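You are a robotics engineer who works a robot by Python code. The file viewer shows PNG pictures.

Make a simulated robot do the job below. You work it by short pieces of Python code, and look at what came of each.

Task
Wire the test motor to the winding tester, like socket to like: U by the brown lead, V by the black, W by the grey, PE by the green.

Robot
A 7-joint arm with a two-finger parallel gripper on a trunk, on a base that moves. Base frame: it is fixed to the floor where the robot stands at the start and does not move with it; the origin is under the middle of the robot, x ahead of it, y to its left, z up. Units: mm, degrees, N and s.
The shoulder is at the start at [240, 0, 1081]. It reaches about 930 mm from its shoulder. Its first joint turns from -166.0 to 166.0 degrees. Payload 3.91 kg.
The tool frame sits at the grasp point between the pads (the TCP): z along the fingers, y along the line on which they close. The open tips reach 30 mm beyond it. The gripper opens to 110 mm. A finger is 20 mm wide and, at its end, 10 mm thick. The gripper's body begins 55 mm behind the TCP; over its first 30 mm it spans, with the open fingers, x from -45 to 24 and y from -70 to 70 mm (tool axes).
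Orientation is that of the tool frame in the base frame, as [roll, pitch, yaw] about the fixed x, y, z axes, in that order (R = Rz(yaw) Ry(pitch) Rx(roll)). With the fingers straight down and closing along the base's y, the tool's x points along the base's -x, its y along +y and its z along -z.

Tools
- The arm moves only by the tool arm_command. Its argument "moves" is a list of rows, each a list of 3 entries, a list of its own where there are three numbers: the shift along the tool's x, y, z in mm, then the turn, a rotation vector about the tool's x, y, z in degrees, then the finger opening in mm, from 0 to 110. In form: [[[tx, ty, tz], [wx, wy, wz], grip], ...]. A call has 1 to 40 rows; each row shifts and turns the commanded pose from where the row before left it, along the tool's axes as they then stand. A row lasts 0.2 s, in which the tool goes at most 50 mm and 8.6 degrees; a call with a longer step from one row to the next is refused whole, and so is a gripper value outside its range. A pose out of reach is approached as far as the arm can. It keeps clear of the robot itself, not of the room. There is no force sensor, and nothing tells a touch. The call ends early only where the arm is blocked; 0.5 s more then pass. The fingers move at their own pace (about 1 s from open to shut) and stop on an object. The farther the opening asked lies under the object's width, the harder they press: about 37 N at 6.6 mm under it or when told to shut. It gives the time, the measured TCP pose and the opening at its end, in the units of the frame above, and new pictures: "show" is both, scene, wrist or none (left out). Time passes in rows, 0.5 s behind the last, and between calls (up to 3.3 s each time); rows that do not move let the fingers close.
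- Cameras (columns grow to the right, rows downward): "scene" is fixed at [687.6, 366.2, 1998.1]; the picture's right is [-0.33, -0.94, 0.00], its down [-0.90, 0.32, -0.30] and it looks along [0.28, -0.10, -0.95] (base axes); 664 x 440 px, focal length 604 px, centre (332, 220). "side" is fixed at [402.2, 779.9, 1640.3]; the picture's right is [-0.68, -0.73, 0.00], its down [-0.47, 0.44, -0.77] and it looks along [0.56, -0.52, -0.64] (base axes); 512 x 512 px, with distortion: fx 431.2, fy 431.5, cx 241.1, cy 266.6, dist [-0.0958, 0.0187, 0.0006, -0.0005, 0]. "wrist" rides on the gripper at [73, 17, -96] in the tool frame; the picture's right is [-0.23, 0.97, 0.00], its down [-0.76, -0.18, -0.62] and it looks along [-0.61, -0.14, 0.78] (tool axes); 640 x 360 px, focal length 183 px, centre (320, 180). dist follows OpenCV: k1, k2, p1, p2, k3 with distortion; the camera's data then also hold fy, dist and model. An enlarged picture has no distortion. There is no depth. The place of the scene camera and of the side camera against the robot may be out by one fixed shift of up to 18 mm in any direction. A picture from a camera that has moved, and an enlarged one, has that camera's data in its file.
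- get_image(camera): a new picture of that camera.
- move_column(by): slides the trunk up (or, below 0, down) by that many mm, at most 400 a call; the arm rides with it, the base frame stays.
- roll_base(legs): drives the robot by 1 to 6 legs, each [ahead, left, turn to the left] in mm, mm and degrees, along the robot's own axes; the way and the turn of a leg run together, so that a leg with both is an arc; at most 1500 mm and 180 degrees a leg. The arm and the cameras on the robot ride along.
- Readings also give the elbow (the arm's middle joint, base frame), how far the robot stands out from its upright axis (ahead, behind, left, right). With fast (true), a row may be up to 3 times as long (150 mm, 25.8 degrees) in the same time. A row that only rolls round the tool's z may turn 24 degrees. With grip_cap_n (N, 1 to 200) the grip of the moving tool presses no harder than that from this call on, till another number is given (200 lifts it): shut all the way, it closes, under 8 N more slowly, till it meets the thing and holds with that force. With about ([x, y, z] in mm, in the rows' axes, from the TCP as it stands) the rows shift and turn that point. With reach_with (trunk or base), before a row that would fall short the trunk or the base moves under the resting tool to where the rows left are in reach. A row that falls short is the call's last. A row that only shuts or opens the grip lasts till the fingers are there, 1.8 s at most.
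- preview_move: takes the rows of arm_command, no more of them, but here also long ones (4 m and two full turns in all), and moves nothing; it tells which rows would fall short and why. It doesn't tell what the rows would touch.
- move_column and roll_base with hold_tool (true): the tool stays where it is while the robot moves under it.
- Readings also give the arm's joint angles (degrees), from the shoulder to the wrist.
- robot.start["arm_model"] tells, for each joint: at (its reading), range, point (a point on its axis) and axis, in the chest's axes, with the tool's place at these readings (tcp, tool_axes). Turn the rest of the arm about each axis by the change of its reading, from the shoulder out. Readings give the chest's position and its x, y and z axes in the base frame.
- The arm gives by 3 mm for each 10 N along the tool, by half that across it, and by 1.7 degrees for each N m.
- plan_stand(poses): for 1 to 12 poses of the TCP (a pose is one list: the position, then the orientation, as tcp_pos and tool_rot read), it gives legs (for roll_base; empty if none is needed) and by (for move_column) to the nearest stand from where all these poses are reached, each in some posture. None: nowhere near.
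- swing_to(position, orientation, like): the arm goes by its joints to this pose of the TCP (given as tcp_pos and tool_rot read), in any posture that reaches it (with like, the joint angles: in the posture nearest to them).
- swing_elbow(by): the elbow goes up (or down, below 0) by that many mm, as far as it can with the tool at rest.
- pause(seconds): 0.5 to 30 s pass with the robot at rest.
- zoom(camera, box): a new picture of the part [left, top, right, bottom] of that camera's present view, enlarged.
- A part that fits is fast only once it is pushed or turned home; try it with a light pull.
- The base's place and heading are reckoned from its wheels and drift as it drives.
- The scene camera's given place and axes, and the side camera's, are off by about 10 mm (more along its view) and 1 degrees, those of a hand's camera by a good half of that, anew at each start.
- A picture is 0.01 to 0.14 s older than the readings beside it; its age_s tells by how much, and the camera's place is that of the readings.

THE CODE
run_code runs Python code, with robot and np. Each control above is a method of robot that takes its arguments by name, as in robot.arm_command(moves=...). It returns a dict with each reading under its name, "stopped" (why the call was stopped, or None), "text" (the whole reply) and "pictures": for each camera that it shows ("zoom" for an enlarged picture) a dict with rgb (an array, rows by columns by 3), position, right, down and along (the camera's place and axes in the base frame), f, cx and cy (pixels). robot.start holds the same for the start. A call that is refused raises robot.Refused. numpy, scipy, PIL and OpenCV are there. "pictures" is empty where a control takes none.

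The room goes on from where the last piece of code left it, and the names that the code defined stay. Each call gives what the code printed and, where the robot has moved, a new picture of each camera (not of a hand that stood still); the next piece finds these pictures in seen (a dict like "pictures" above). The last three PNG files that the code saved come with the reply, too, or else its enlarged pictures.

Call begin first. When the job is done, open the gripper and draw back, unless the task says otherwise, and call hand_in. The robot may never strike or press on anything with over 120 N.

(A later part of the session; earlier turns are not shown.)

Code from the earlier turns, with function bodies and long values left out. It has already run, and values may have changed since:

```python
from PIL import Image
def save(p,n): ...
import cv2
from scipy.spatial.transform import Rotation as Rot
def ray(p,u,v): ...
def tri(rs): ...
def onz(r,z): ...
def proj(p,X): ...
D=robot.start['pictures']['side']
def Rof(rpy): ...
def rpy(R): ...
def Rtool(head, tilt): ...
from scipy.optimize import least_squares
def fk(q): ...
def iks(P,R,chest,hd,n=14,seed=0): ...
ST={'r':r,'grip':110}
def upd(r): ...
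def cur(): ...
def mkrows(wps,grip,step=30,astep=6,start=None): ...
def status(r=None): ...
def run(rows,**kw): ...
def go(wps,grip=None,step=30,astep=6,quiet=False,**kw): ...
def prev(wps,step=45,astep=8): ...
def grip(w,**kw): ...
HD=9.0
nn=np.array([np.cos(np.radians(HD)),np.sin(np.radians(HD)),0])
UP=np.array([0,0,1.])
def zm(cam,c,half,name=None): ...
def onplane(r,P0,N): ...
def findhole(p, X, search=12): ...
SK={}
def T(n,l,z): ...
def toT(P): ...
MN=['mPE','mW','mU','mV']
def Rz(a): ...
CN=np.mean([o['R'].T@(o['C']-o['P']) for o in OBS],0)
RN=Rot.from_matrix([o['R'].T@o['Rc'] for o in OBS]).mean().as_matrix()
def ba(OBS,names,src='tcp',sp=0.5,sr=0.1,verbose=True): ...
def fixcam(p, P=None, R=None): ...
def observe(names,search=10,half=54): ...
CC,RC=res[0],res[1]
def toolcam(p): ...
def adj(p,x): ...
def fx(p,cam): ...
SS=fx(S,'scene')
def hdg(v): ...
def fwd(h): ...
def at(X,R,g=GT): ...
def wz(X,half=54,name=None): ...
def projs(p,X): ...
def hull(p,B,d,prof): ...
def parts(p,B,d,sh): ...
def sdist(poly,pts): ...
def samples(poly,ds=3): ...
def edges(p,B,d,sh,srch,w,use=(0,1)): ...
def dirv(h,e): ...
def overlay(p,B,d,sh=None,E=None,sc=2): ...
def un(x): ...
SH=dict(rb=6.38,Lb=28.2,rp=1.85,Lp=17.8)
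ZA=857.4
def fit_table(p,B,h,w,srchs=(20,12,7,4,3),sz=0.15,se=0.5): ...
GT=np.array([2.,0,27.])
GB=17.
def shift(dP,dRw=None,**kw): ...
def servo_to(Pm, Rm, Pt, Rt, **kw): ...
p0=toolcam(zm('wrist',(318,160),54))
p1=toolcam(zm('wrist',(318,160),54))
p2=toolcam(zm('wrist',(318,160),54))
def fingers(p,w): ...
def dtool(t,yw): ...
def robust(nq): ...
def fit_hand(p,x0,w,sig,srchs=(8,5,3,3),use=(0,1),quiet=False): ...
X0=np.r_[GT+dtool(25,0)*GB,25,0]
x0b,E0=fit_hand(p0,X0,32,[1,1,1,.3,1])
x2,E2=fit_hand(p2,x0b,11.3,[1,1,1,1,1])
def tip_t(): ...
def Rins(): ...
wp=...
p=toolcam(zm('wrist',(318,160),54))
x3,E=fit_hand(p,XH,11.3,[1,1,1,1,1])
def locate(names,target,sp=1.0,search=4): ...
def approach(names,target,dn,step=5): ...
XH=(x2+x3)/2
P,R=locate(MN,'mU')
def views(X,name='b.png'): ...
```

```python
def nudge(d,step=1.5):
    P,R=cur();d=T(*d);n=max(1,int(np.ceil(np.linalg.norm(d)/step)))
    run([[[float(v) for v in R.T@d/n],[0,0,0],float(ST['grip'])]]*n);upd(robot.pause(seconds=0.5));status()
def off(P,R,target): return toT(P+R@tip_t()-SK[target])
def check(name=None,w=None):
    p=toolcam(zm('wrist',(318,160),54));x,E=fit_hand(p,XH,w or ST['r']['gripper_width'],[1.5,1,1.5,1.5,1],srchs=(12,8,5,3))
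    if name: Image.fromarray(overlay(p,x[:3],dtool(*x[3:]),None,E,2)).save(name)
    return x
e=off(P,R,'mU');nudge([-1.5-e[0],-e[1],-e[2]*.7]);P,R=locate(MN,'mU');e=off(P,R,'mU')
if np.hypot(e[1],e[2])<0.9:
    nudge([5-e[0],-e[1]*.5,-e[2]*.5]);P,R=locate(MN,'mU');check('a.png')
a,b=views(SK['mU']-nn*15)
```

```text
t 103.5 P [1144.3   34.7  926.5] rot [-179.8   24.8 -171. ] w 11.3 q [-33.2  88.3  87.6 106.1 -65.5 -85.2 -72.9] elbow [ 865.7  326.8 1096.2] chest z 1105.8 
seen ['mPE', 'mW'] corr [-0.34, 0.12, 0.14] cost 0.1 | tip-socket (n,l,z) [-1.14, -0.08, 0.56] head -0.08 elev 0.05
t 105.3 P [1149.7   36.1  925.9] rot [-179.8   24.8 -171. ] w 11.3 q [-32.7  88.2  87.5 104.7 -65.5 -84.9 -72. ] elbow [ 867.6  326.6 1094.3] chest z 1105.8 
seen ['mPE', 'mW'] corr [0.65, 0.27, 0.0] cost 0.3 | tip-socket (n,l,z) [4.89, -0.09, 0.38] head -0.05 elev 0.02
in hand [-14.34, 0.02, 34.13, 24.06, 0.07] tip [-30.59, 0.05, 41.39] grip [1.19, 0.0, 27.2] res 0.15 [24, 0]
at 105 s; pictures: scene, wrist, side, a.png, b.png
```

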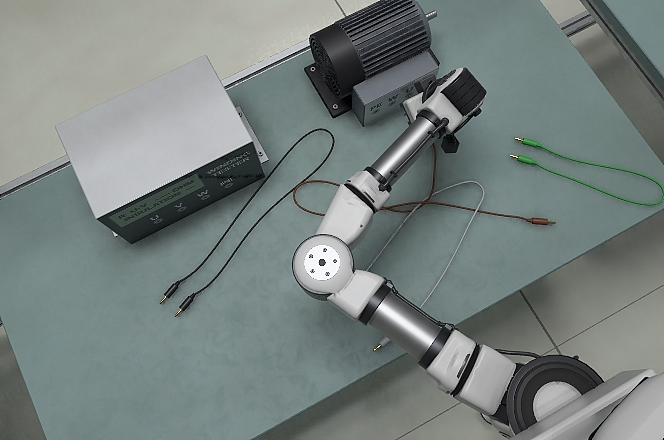

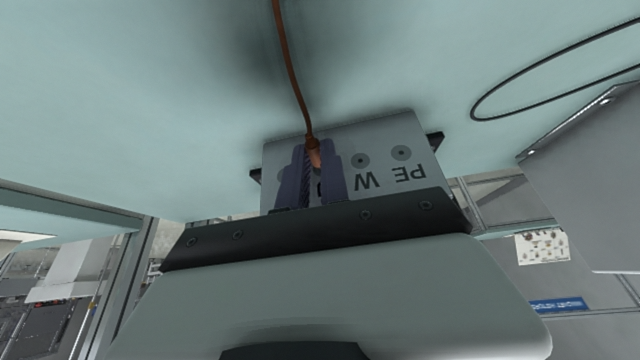

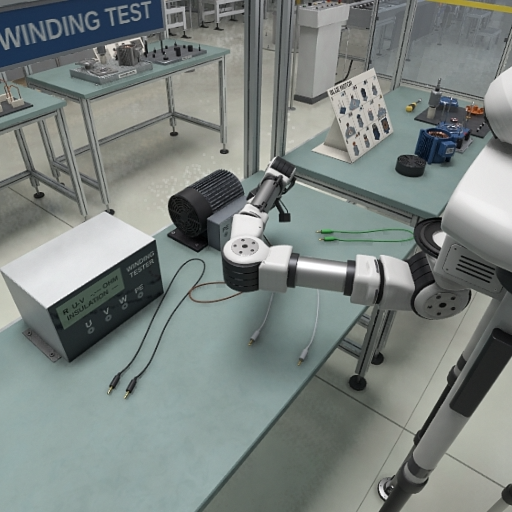

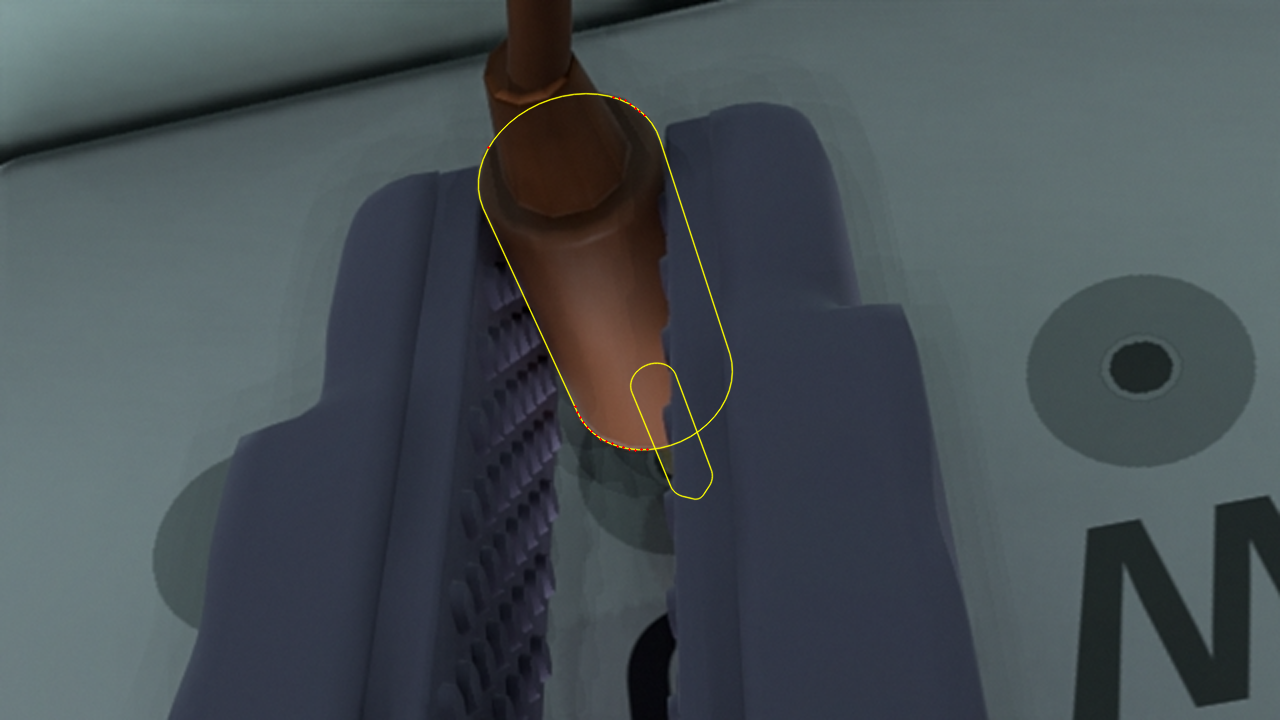

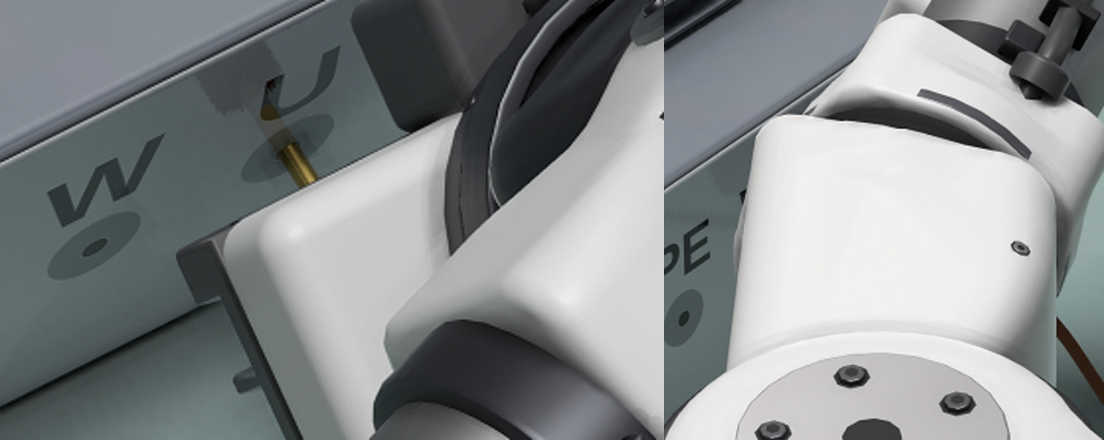

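```python
for d in [4,4,3,2]:
    nudge([d,0,0]);P,R=locate(MN,'mU');x=check()
check('a.png');a,b=views(SK['mU']-nn*15)
```

```text
t 106.8 P [1152.6   35.6  926.7] rot [-179.8   24.8 -171.1] w 11.3 q [-32.5  88.1  87.5 104.1 -65.4 -84.8 -71.7] elbow [ 871.2  324.1 1092.4] chest z 1105.8 
seen ['mPE', 'mW'] corr [-0.09, 0.59, -0.08] cost 0.2 | tip-socket (n,l,z) [8.03, -0.08, 0.21] head -0.11 elev 0.01
in hand [-14.32, 0.02, 34.09, 24.01, 0.04] tip [-30.58, 0.03, 41.33] grip [1.21, 0.01, 27.17] res 0.13 [25, 0]
t 108.3 P [1155.7   37.1  927.2] rot [-179.9   24.7 -171. ] w 11.3 q [-32.2  88.1  87.4 103.2 -65.5 -84.7 -71.2] elbow [ 873.8  322.4 1094.1] chest z 1105.9 
seen ['mPE', 'mW'] corr [0.41, -0.32, -0.39] cost 0.3 | tip-socket (n,l,z) [11.73, -0.07, 0.26] head 0.03 elev -0.02
in hand [-14.3, 0.01, 34.06, 23.99, 0.01] tip [-30.56, 0.01, 41.3] grip [1.23, 0.0, 27.15] res 0.14 [23, 0]
t 109.7 P [1158.7   36.6  926.7] rot [ 179.7   24.7 -171. ] w 11.3 q [-31.8  88.1  87.5 102.8 -65.4 -85.  -71.2] elbow [ 870.9  323.1 1095.8] chest z 1104.5 
seen ['mPE', 'mW'] corr [-0.14, 0.15, -0.62] cost 0.3 | tip-socket (n,l,z) [13.16, -0.08, 0.1] head 0.19 elev -0.03
in hand [-14.3, 0.02, 34.04, 23.95, 0.01] tip [-30.56, 0.02, 41.27] grip [1.24, 0.02, 27.14] res 0.15 [24, 0]
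t 110.7 P [1158.9   37.1  925.5] rot [ 179.9   24.5 -170.9] w 11.3 q [-31.8  88.1  87.4 102.4 -65.6 -84.9 -70.9] elbow [ 873.3  323.  1092. ] chest z 1104.5 
seen ['mPE', 'mW'] corr [0.13, -0.2, 0.46] cost 0.2 | tip-socket (n,l,z) [14.1, -0.05, -0.04] head 0.18 elev -0.24
in hand [-14.29, 0.02, 34.03, 23.93, 0.01] tip [-30.56, 0.02, 41.25] grip [1.25, 0.02, 27.13] res 0.12 [24, 0]
in hand [-14.29, 0.02, 34.03, 23.93, -0.0] tip [-30.56, 0.02, 41.25] grip [1.25, 0.02, 27.13] res 0.15 [24, 0]
at 111 s; pictures: scene, wrist, side, a.png, b.png
```

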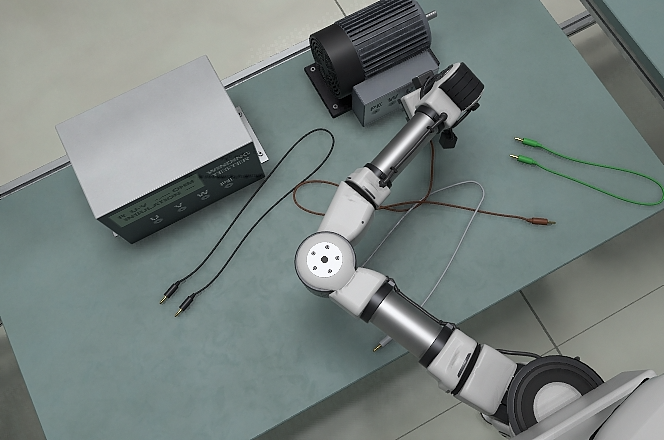

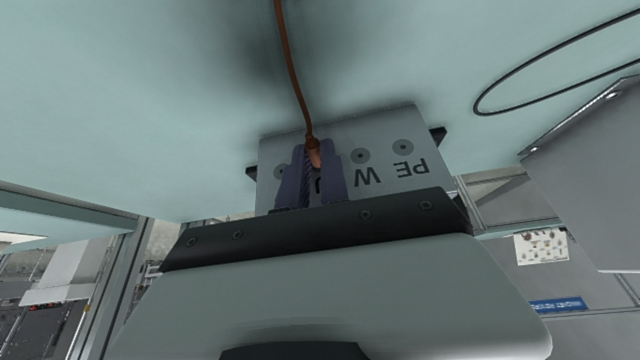

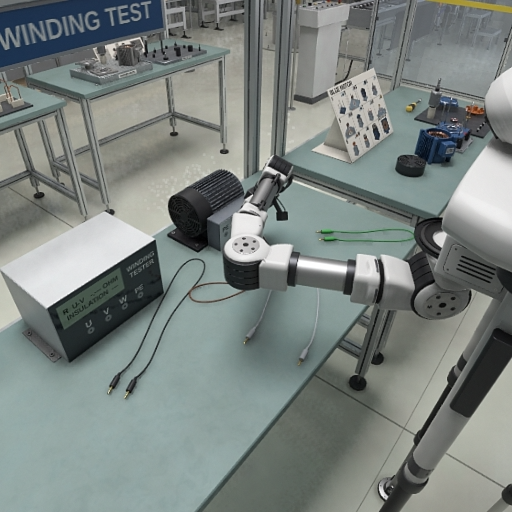

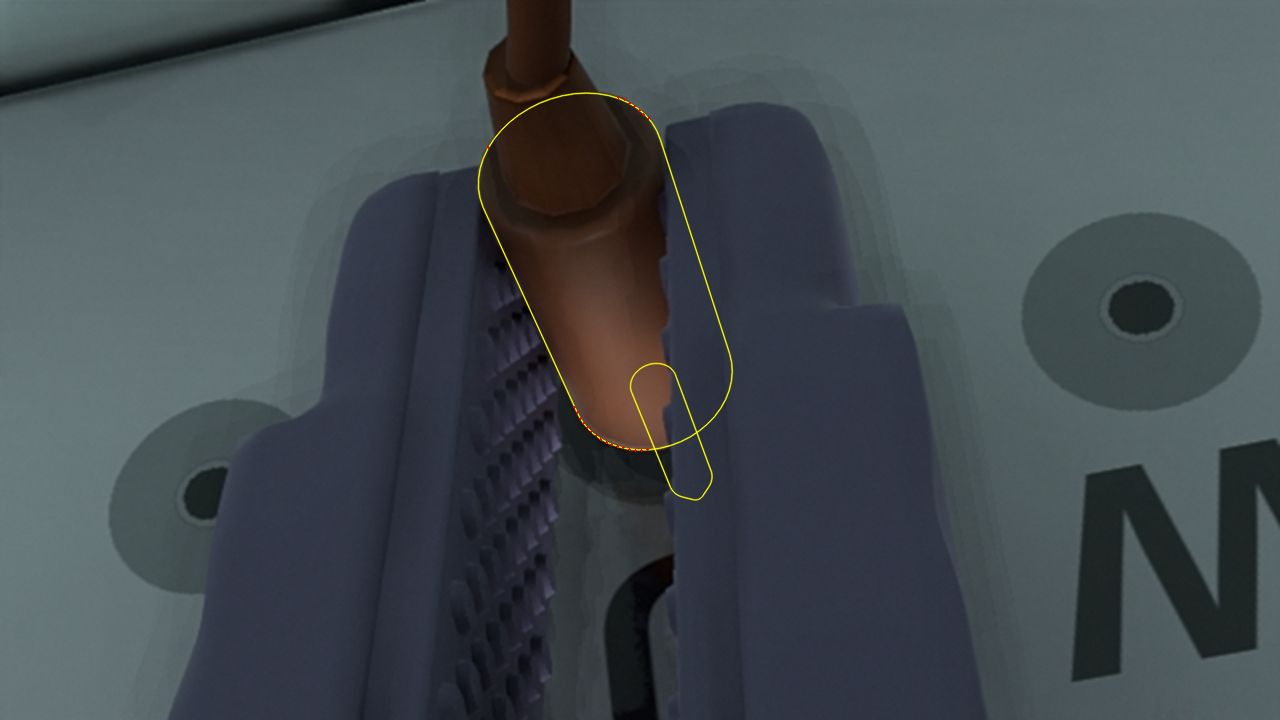

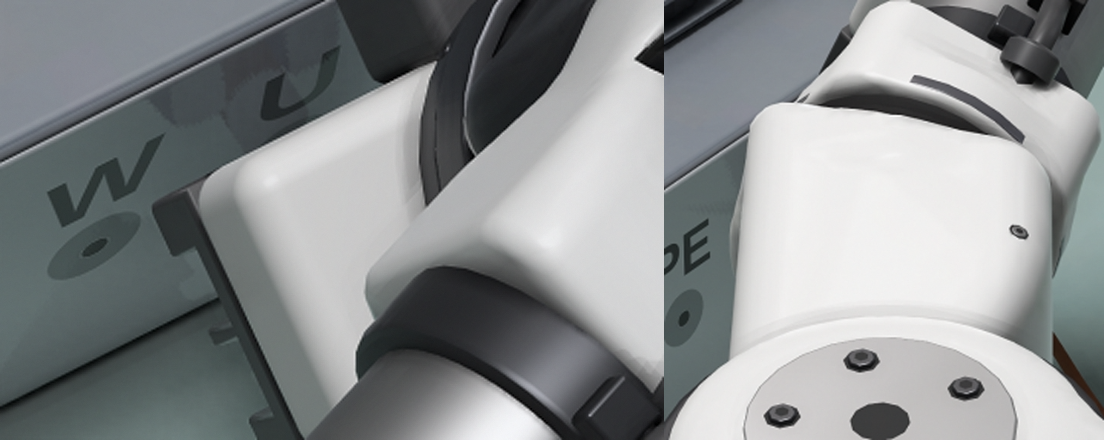

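```python
for d in [2,2,2]:
    nudge([d,0,0]);P,R=locate(MN,'mU');x=check()
check('a.png')
```

```text
t 112.0 P [1160.6   36.9  926.3] rot [ 179.9   24.7 -170.9] w 11.3 q [-31.7  88.   87.4 102.1 -65.5 -84.7 -70.6] elbow [ 875.8  321.8 1093.1] chest z 1104.5 
seen ['mPE', 'mW'] corr [0.15, 0.56, 0.35] cost 0.3 | tip-socket (n,l,z) [16.51, -0.06, 0.07] head 0.18 elev -0.10
in hand [-14.28, 0.01, 34.03, 23.94, 0.0] tip [-30.55, 0.01, 41.25] grip [1.26, 0.01, 27.13] res 0.16 [24, 0]
t 113.2 P [1163.4   37.1  925.6] rot [ 180.    24.3 -170.8] w 11.3 q [-31.5  88.   87.3 101.5 -65.7 -84.8 -70.2] elbow [ 875.6  320.  1097.3] chest z 1104.5 
seen ['mPE', 'mW'] corr [0.35, 0.34, 0.39] cost 0.2 | tip-socket (n,l,z) [18.23, -0.04, 0.18] head 0.22 elev -0.37
in hand [-14.27, 0.02, 34.03, 23.92, -0.0] tip [-30.54, 0.02, 41.24] grip [1.27, 0.02, 27.13] res 0.15 [24, 0]
t 114.1 P [1163.5   37.2  925.7] rot [ 179.7   24.1 -171. ] w 11.3 q [-31.4  88.   87.2 101.2 -66.  -84.9 -69.9] elbow [ 875.6  320.  1097.3] chest z 1104.5 
seen ['mPE', 'mW'] corr [-0.18, -0.08, 0.6] cost 0.3 | tip-socket (n,l,z) [18.58, 0.03, -0.18] head 0.17 elev -0.57
in hand [-14.26, 0.02, 34.03, 23.9, -0.01] tip [-30.53, 0.01, 41.24] grip [1.28, 0.02, 27.14] res 0.15 [24, 0]
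in hand [-14.26, 0.01, 34.03, 23.9, -0.01] tip [-30.54, 0.01, 41.24] grip [1.28, 0.02, 27.14] res 0.19 [24, 0]
at 114 s; pictures: scene, wrist, side, a.png
```

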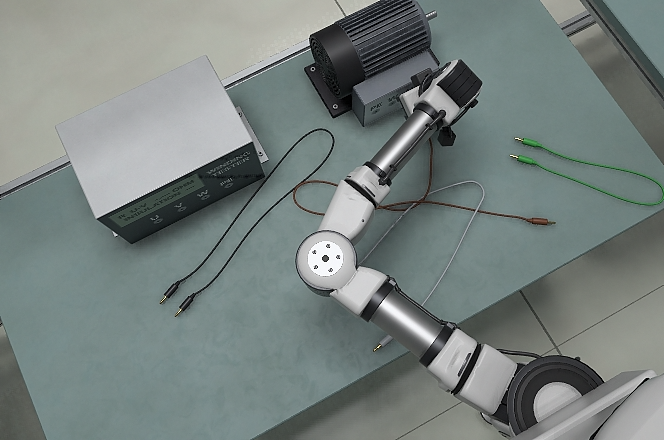

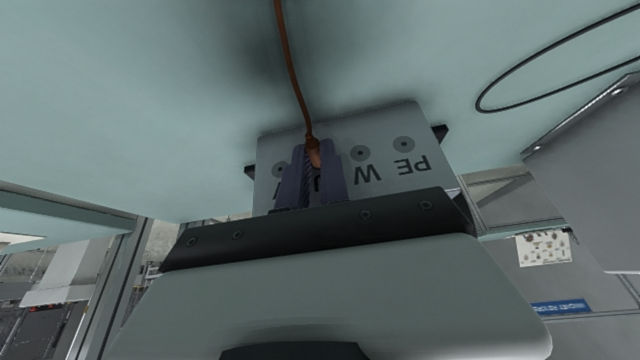

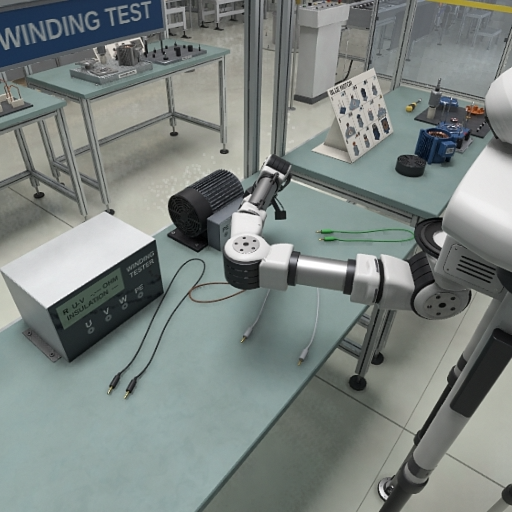

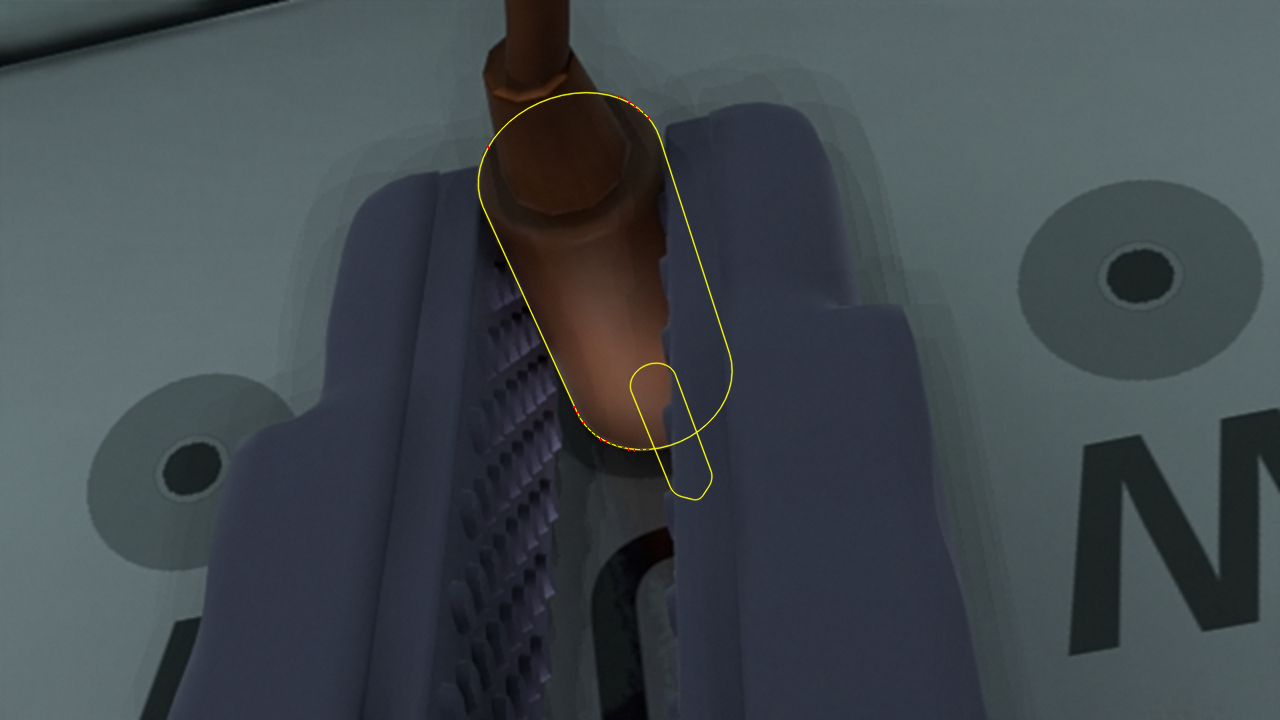

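```python
for d in [1.5,-5,-2,-1.5,7.5]:
    nudge([d,0,0]);P,R=locate(MN,'mU')
x=check()
```

```text
t 114.9 P [1163.6   37.2  925.8] rot [ 179.8   24.  -171.1] w 11.3 q [-31.3  88.   87.2 101.1 -66.1 -84.9 -69.8] elbow [ 877.4  319.5 1094.6] chest z 1104.5 
seen ['mPE', 'mW'] corr [-0.34, -0.02, 0.67] cost 0.4 | tip-socket (n,l,z) [18.47, -0.01, -0.14] head 0.09 elev -0.68
t 116.4 P [1163.3   37.2  925.4] rot [ 179.9   24.7 -170.9] w 11.3 q [-31.6  87.8  87.2 101.8 -65.3 -84.7 -70.4] elbow [ 874.   320.9 1091. ] chest z 1106.3 
seen ['mPE', 'mW'] corr [0.09, 0.06, 0.81] cost 0.4 | tip-socket (n,l,z) [18.4, -0.01, 0.1] head 0.15 elev -0.04
t 117.5 P [1163.    37.2  925.2] rot [ 179.9   25.  -170.9] w 11.3 q [-31.8  87.8  87.3 102.2 -64.8 -84.6 -70.7] elbow [ 872.5  322.2 1093. ] chest z 1106.2 
seen ['mPE', 'mW'] corr [0.47, 0.08, 0.42] cost 0.2 | tip-socket (n,l,z) [18.3, -0.02, 0.21] head 0.17 elev 0.32
t 118.4 P [1162.9   37.3  925.1] rot [-179.9   25.3 -171. ] w 11.3 q [-31.9  87.7  87.3 102.5 -64.6 -84.5 -70.7] elbow [ 874.4  323.1 1092.2] chest z 1106.2 
seen ['mPE', 'mW'] corr [-0.23, -0.02, 0.53] cost 0.3 | tip-socket (n,l,z) [18.25, -0.01, 0.21] head 0.01 elev 0.54
t 120.0 P [1163.5   37.2  925.8] rot [ 179.8   24.1 -171.1] w 11.3 q [-31.4  87.7  87.  101.2 -65.8 -85.1 -69.7] elbow [ 873.5  320.6 1096.3] chest z 1105.2 
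seen ['mPE', 'mW'] corr [0.2, -0.27, 0.55] cost 0.2 | tip-socket (n,l,z) [18.41, -0.01, -0.04] head 0.04 elev -0.63
in hand [-14.24, 0.01, 34.04, 23.89, -0.02] tip [-30.51, 0.0, 41.25] grip [1.3, 0.02, 27.15] res 0.20 [24, 0]
at 120 s; pictures: scene, wrist, side, 408_zoom.png, 409_zoom.png, 410_zoom.png
```

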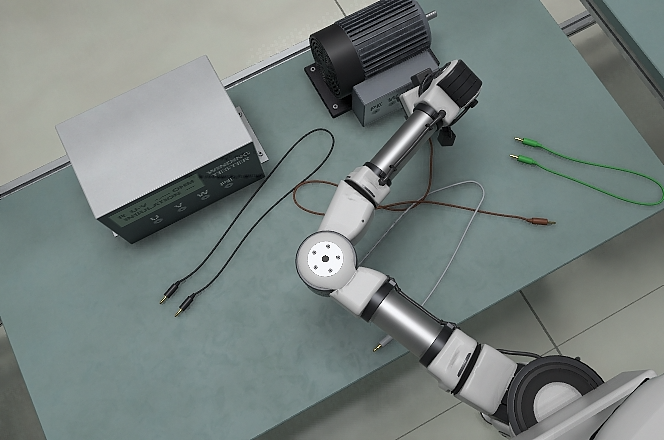

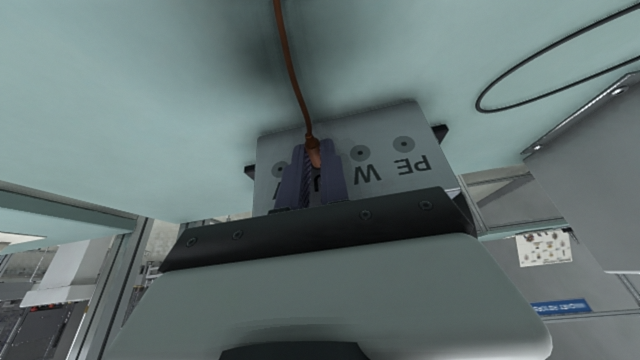

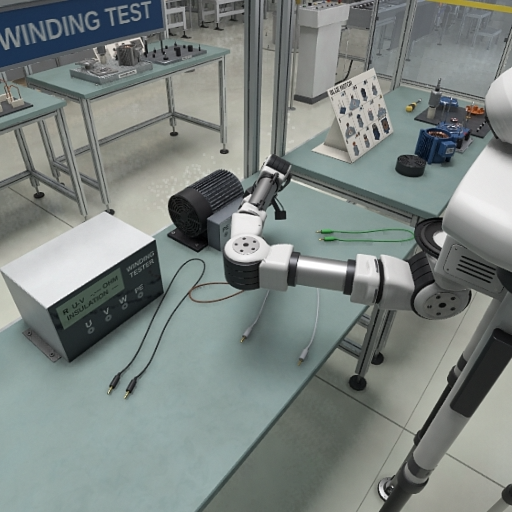

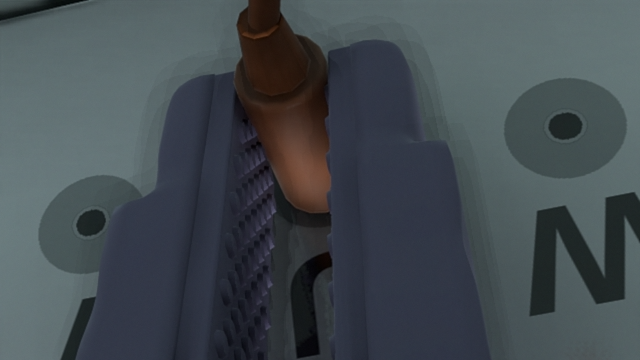

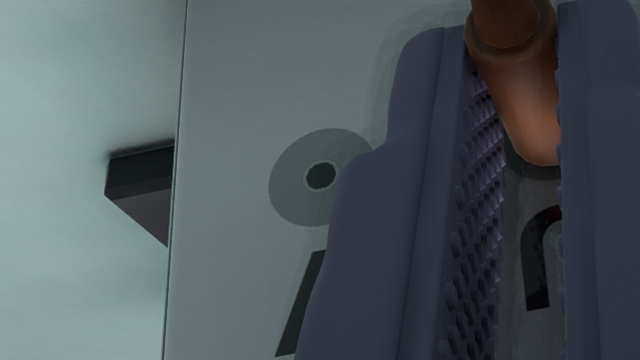

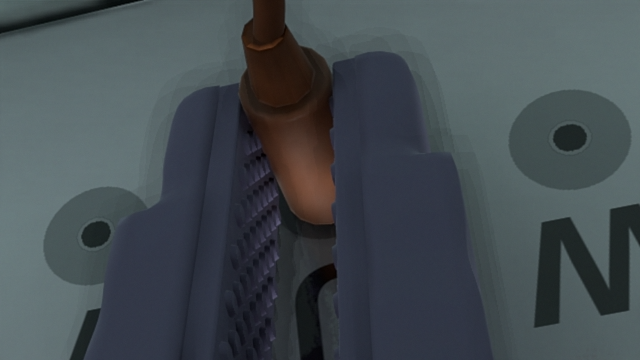

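```python
def release(target,back=4.5,w=24):
    nudge([-back,0,0]);grip(w)
    P,R=cur();go([(P-R[:,2]*40,R)],step=10);upd(robot.pause(seconds=0.5))
    grip(60)
    p=wz(SK[target]-nn*12)
    x=np.r_[SK[target],HD,0.]
    for srch in (10,6,4,3):
        E=edges(p,x[:3],dirv(x[3],x[4]),SH,srch,60,(0,))
        def f(x):
            PP=parts(p,x[:3],dirv(x[3],x[4]),SH);e=toT(x[:3]-SK[target])
            return np.r_[e[1]/.3,e[2]/.1,(x[3]-HD)/.5,x[4]/.5,sdist(PP[0],E[0])[0]]
        x=least_squares(f,x,loss=robust(4),max_nfev=20).x
    print('barrel front - socket',toT(x[:3]-SK[target]),x[3:])
    Image.fromarray(overlay(p,x[:3],dirv(x[3],x[4]),None,E,2)).save('a.png')
release('mU')
go([(T(1030,-250,1040),Rtool(-30,20))]);a,b=views(SK['mU']-nn*15)
```

```text
t 121.2 P [1163.3   37.2  925.4] rot [ 179.9   24.6 -171.1] w 11.3 q [-31.6  87.6  87.  101.8 -65.1 -84.9 -70.2] elbow [ 876.2  318.6 1090.4] chest z 1105.2 
t 122.1 P [1165.7   37.7  925.8] rot [ 179.9   24.5 -171.1] w 24.2 q [-31.5  87.6  87.  101.4 -65.2 -84.9 -69.9] elbow [ 873.6  319.7 1092.9] chest z 1105.1 
t 123.3 P [1148.3   35.8  962.6] rot [ 179.9   24.6 -171.1] w 24.2 q [-32.3  89.6  83.4 104.7 -67.8 -88.6 -71.1] elbow [ 871.   326.1 1105.6] chest z 1105.1 
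t 124.5 P [1148.3   36.   962.5] rot [ 179.9   24.6 -171.1] w 60.1 q [-32.3  89.6  83.4 104.6 -67.8 -88.6 -71.1] elbow [ 871.1  325.8 1109.1] chest z 1105.1 
barrel front - socket [ 1.3  0.3 -0. ] [9.2 0.8]
t 126.5 P [1056.3  -86.2 1040. ] rot [179.6  20.4 149.8] w 60.1 q [-24.4  93.7  72.9 111.  -84.4 -91.1 -46.9] elbow [ 894.4  282.8 1134.9] chest z 1102.5
at 126 s; pictures: scene, wrist, side, a.png, b.png
```

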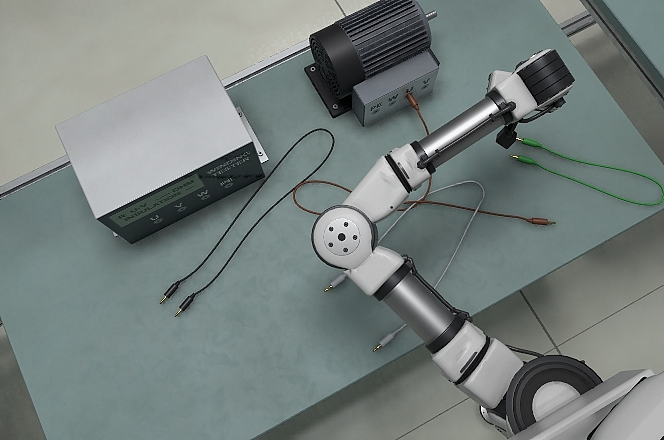

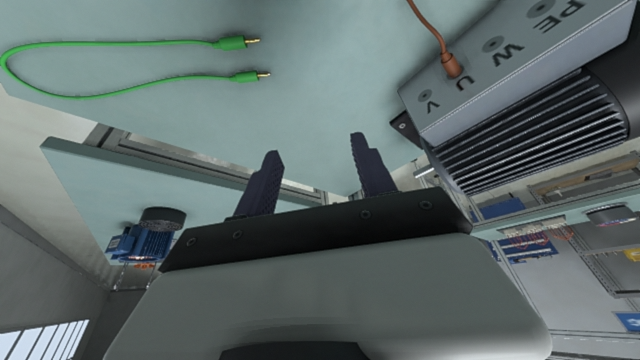

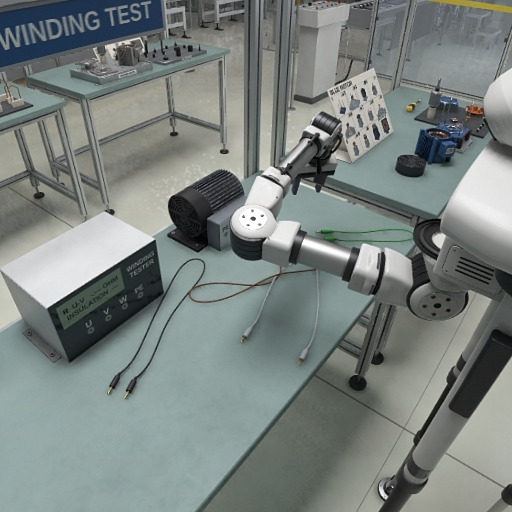

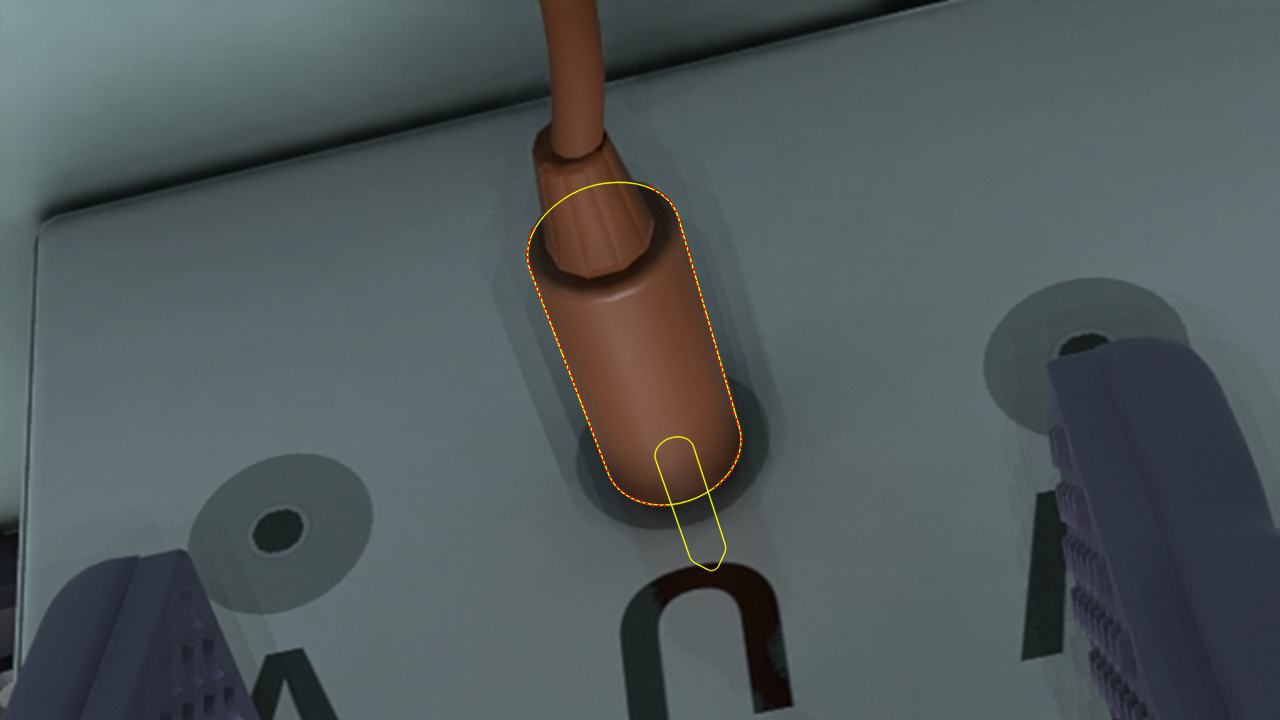

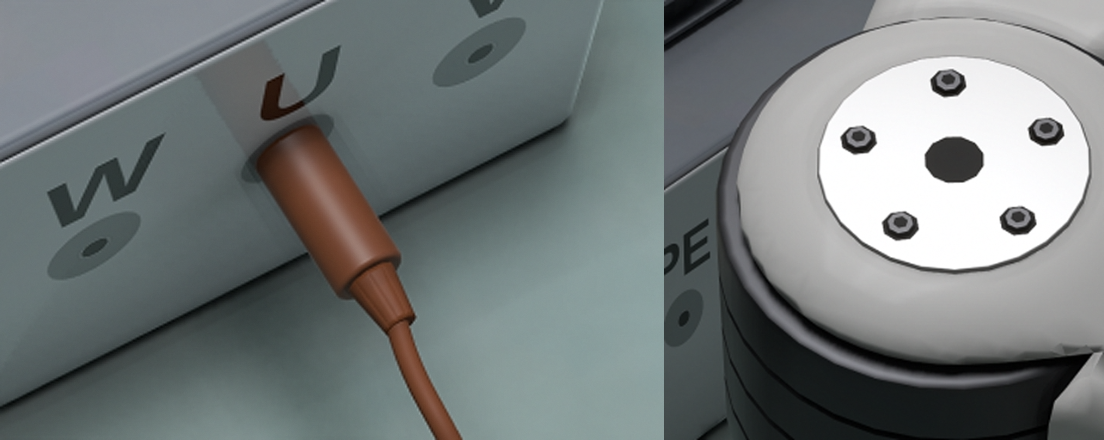

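```python
wp=[(T(900,-330,1060),Rtool(-90,15))]
prev(wp);go(wp)
a=fx(zm('scene',(440,230),130,'a.png'),'scene')
b=fx(zm('scene',(420,205),45,'b.png'),'scene')
```

```text
every row is in reach
t 129.2 P [ 941.9 -184.6 1059.5] rot [-179.5   15.3   90.2] w 60.1 q [ -10.8   92.7   66.9  110.5 -100.8  -95.3   -3. ] elbow [ 925.5  207.9 1126.5] chest z 1094.7
at 129 s; pictures: scene, wrist, side, a.png, b.png
```

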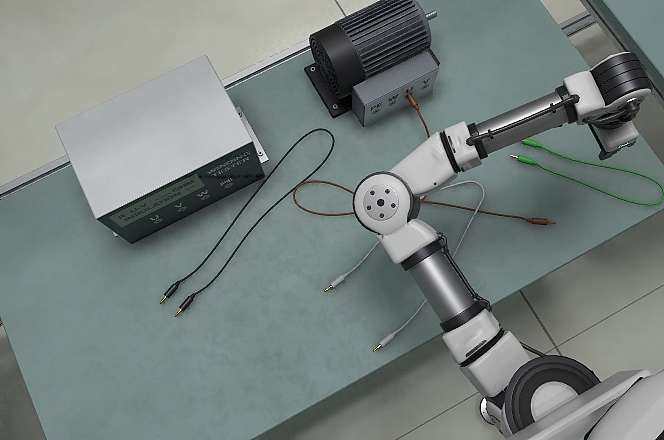

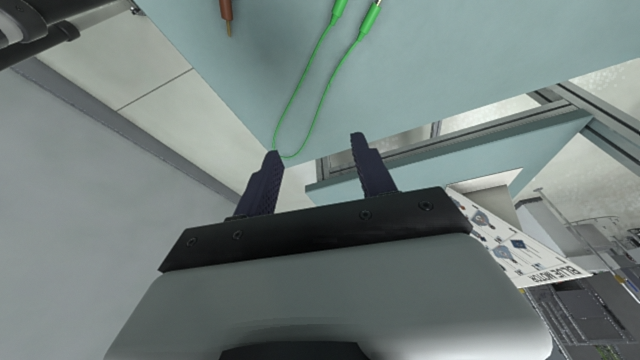

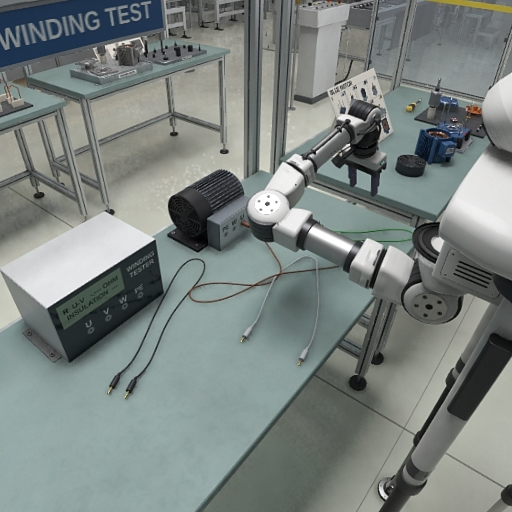

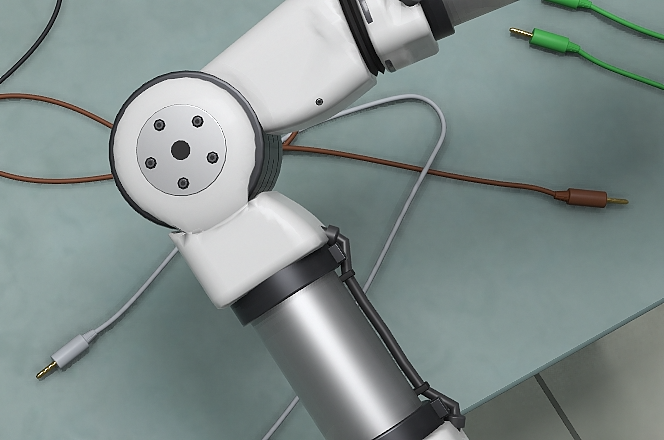

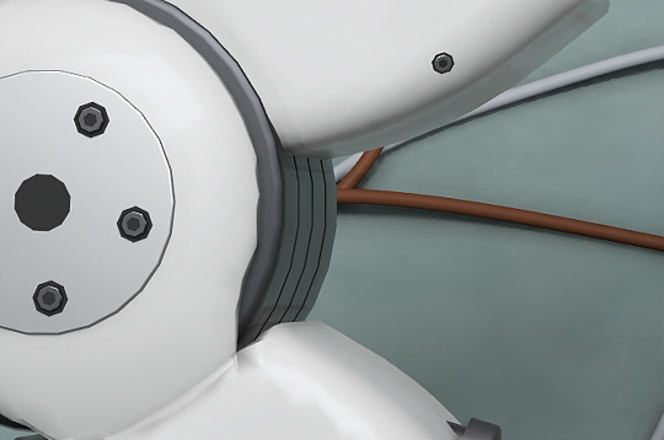

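```python
b=fx(zm('side',(280,275),45,'b.png'),'side')
c=fx(zm('side',(275,274),20,'c.png'),'side')
```

```text
at 129 s; pictures: b.png, c.png
```

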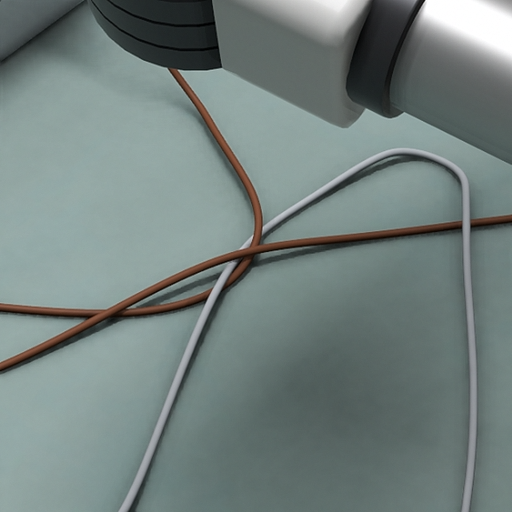

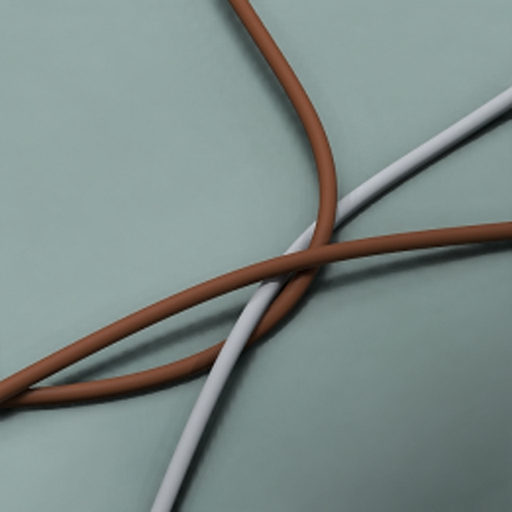

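```python
c1=onz(ray(a,335,153),856);c2=onz(ray(a,385,163),855);cB=onz(ray(a,424,171),855)
pr=onz(ray(a,555,194),ZA);pt=onz(ray(a,628,201),ZA)
print(toT(c1),toT(c2),toT(cB),toT(pr),toT(pt),hdg(c2-c1),hdg(pt-pr))
Cg=(c1+c2)/2;Cg[2]=855;Hc=hdg(c2-c1)
GC=np.array([2.,0,27.])
wp=[at(Cg+UP*120,Rtool(Hc,10),GC),at(Cg+UP*35,Rtool(Hc,10),GC)]
prev(wp);go(wp,grip=30);upd(robot.pause(seconds=0.5))
p=wz(Cg,80);im=np.asarray(p['rgb']).astype(np.uint8).copy();cv2.circle(im,tuple(int(v) for v in proj(p,Cg)),4,(255,255,0),1);Image.fromarray(im).save('a.png')
```

```text
[961.6 -95.7 856. ] [ 936.2 -125.8  855. ] [ 916.1 -148.8  855. ] [ 851.8 -226.3  857.4] [ 820.4 -272.1  857.4] -121.18319654698332 -115.43946929052093
every row is in reach
t 131.9 P [955.2  40.9 917.3] rot [179.9  10.   58.9] w 29.9 q [-46.1  83.4  81.2 124.4 -97.3 -94.8  51.4] elbow [ 810.8  386.4 1048.3] chest z 1086.4
at 132 s; pictures: scene, wrist, side, a.png
```

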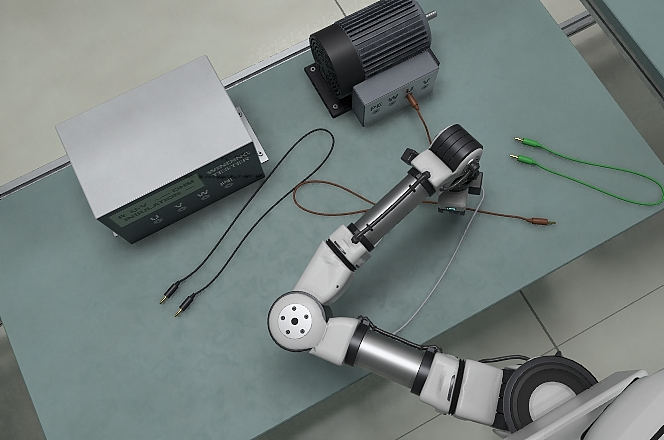

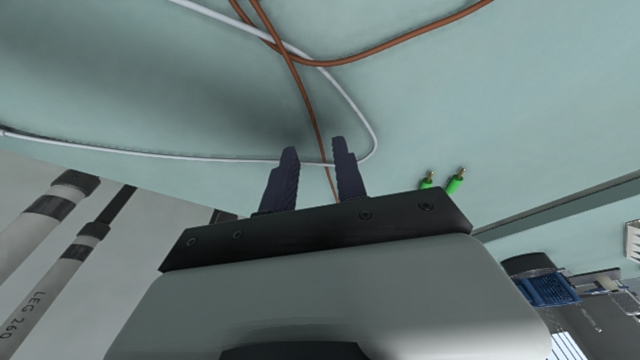

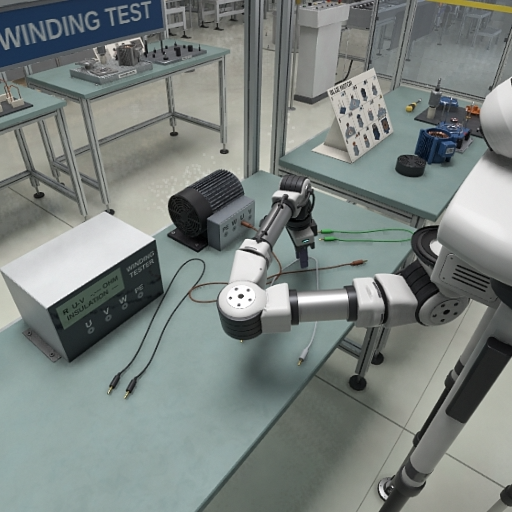

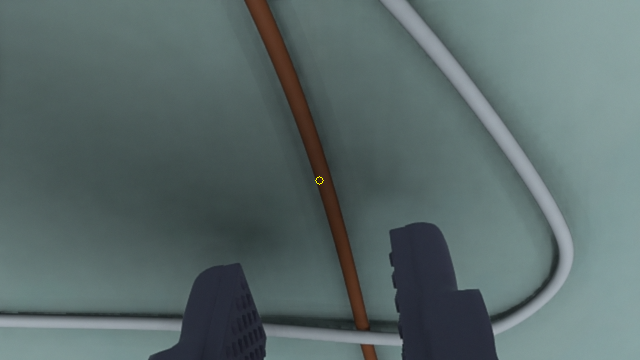

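```python
Cg=onz(ray(p,322,180),855)
grip(20)
servo_to(p['P'],p['R'],*at(Cg+UP*6,Rtool(Hc,5),GC))
P,R=cur();servo_to(P,R,*at(Cg,Rtool(Hc,5),GC),step=3)
grip(0,grip_cap_n=20)
shift(UP*20,step=5);zm('wrist',(318,150),70,'a.png')
shift(UP*100,step=10)
b=fx(zm('side',(325,255),50,'b.png'),'side')
```

```text
t 133.1 P [955.2  41.4 917.6] rot [179.8   9.9  59. ] w 20.2 q [-46.1  83.4  81.1 124.5 -97.3 -94.8  51.4] elbow [ 810.8  386.4 1048.3] chest z 1086.4 
t 134.8 P [955.   40.  888.1] rot [-179.7    4.9   59. ] w 20.2 q [-44.7  83.9  86.1 125.6 -91.2 -93.7  49.4] elbow [ 817.6  381.1 1052.3] chest z 1086.9 
t 136.4 P [956.1  38.4 880.6] rot [179.8   4.8  59. ] w 20.2 q [-44.8  83.4  86.9 125.9 -89.9 -93.1  49.3] elbow [ 817.7  380.1 1049.9] chest z 1086.9 
t 137.7 P [956.1  38.4 880.7] rot [179.8   4.8  58.4] w 3.3 q [-44.8  83.4  86.9 125.9 -90.  -93.2  49.8] elbow [ 817.7  380.1 1049.9] chest z 1086.9 
t 139.0 P [956.4  38.2 902.3] rot [179.7   4.8  58.4] w 3.4 q [-44.5  84.5  84.1 125.8 -92.5 -94.7  49.4] elbow [ 818.8  380.3 1058.8] chest z 1086.8 
t 141.7 P [ 956.3   38.4 1003. ] rot [179.8   4.8  58.4] w 3.3 q [ -43.3   95.7   72.4  121.8 -107.9  -98.5   49.3] elbow [ 823.1  373.3 1123.8] chest z 1078.5
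at 142 s; pictures: scene, wrist, side, a.png, b.png
```

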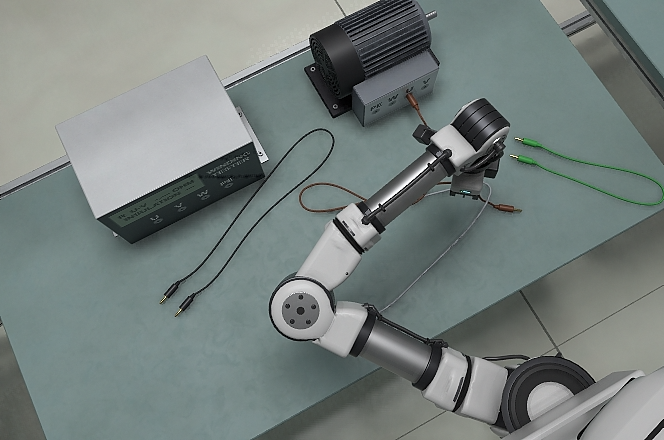

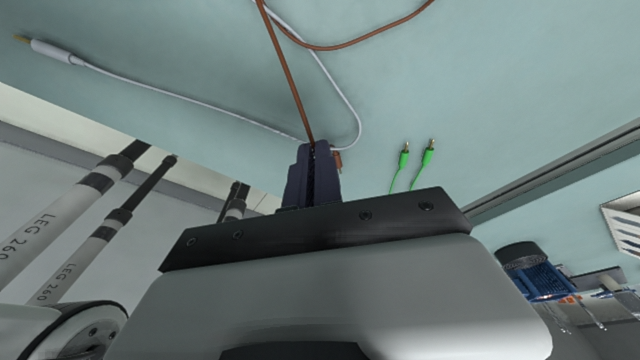

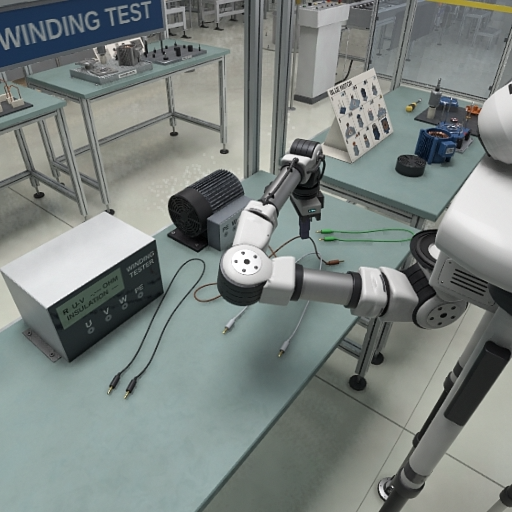

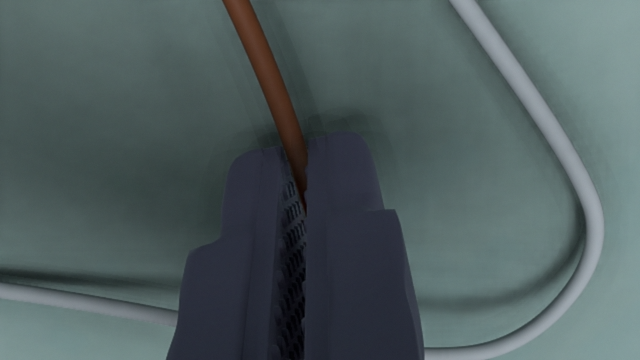

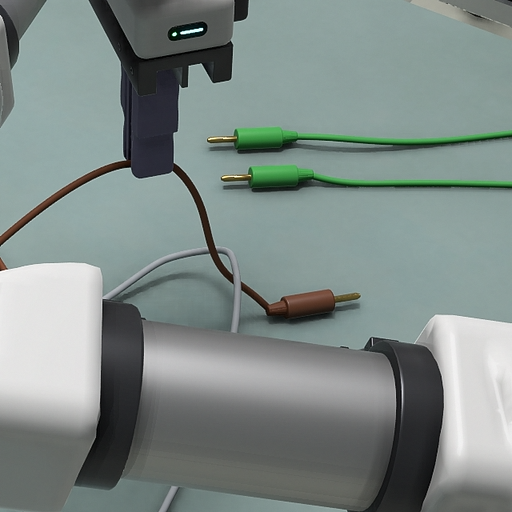

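```python
shift(UP*50,step=8);b1=fx(zm('side',(320,245),50),'side')
shift(UP*50,step=8);upd(robot.pause(seconds=1));b2=fx(zm('side',(320,245),50),'side')
Image.fromarray(np.hstack([b1['rgb'],b2['rgb']]).astype(np.uint8)).save('b.png')
```

```text
t 144.2 P [ 955.6   39.7 1052.1] rot [179.7   4.8  58.4] w 3.3 q [ -43.9  102.6   69.   118.6 -115.1  -98.5   51. ] elbow [ 814.6  370.4 1170. ] chest z 1080.4 
t 146.1 P [ 957.7   38.6 1101.6] rot [179.8   4.7  58.5] w 3.3 q [ -42.9  105.9   64.3  114.  -119.6 -102.5   51.5] elbow [ 810.2  365.2 1196.5] chest z 1081.1
at 147 s; pictures: scene, wrist, side, b.png
```

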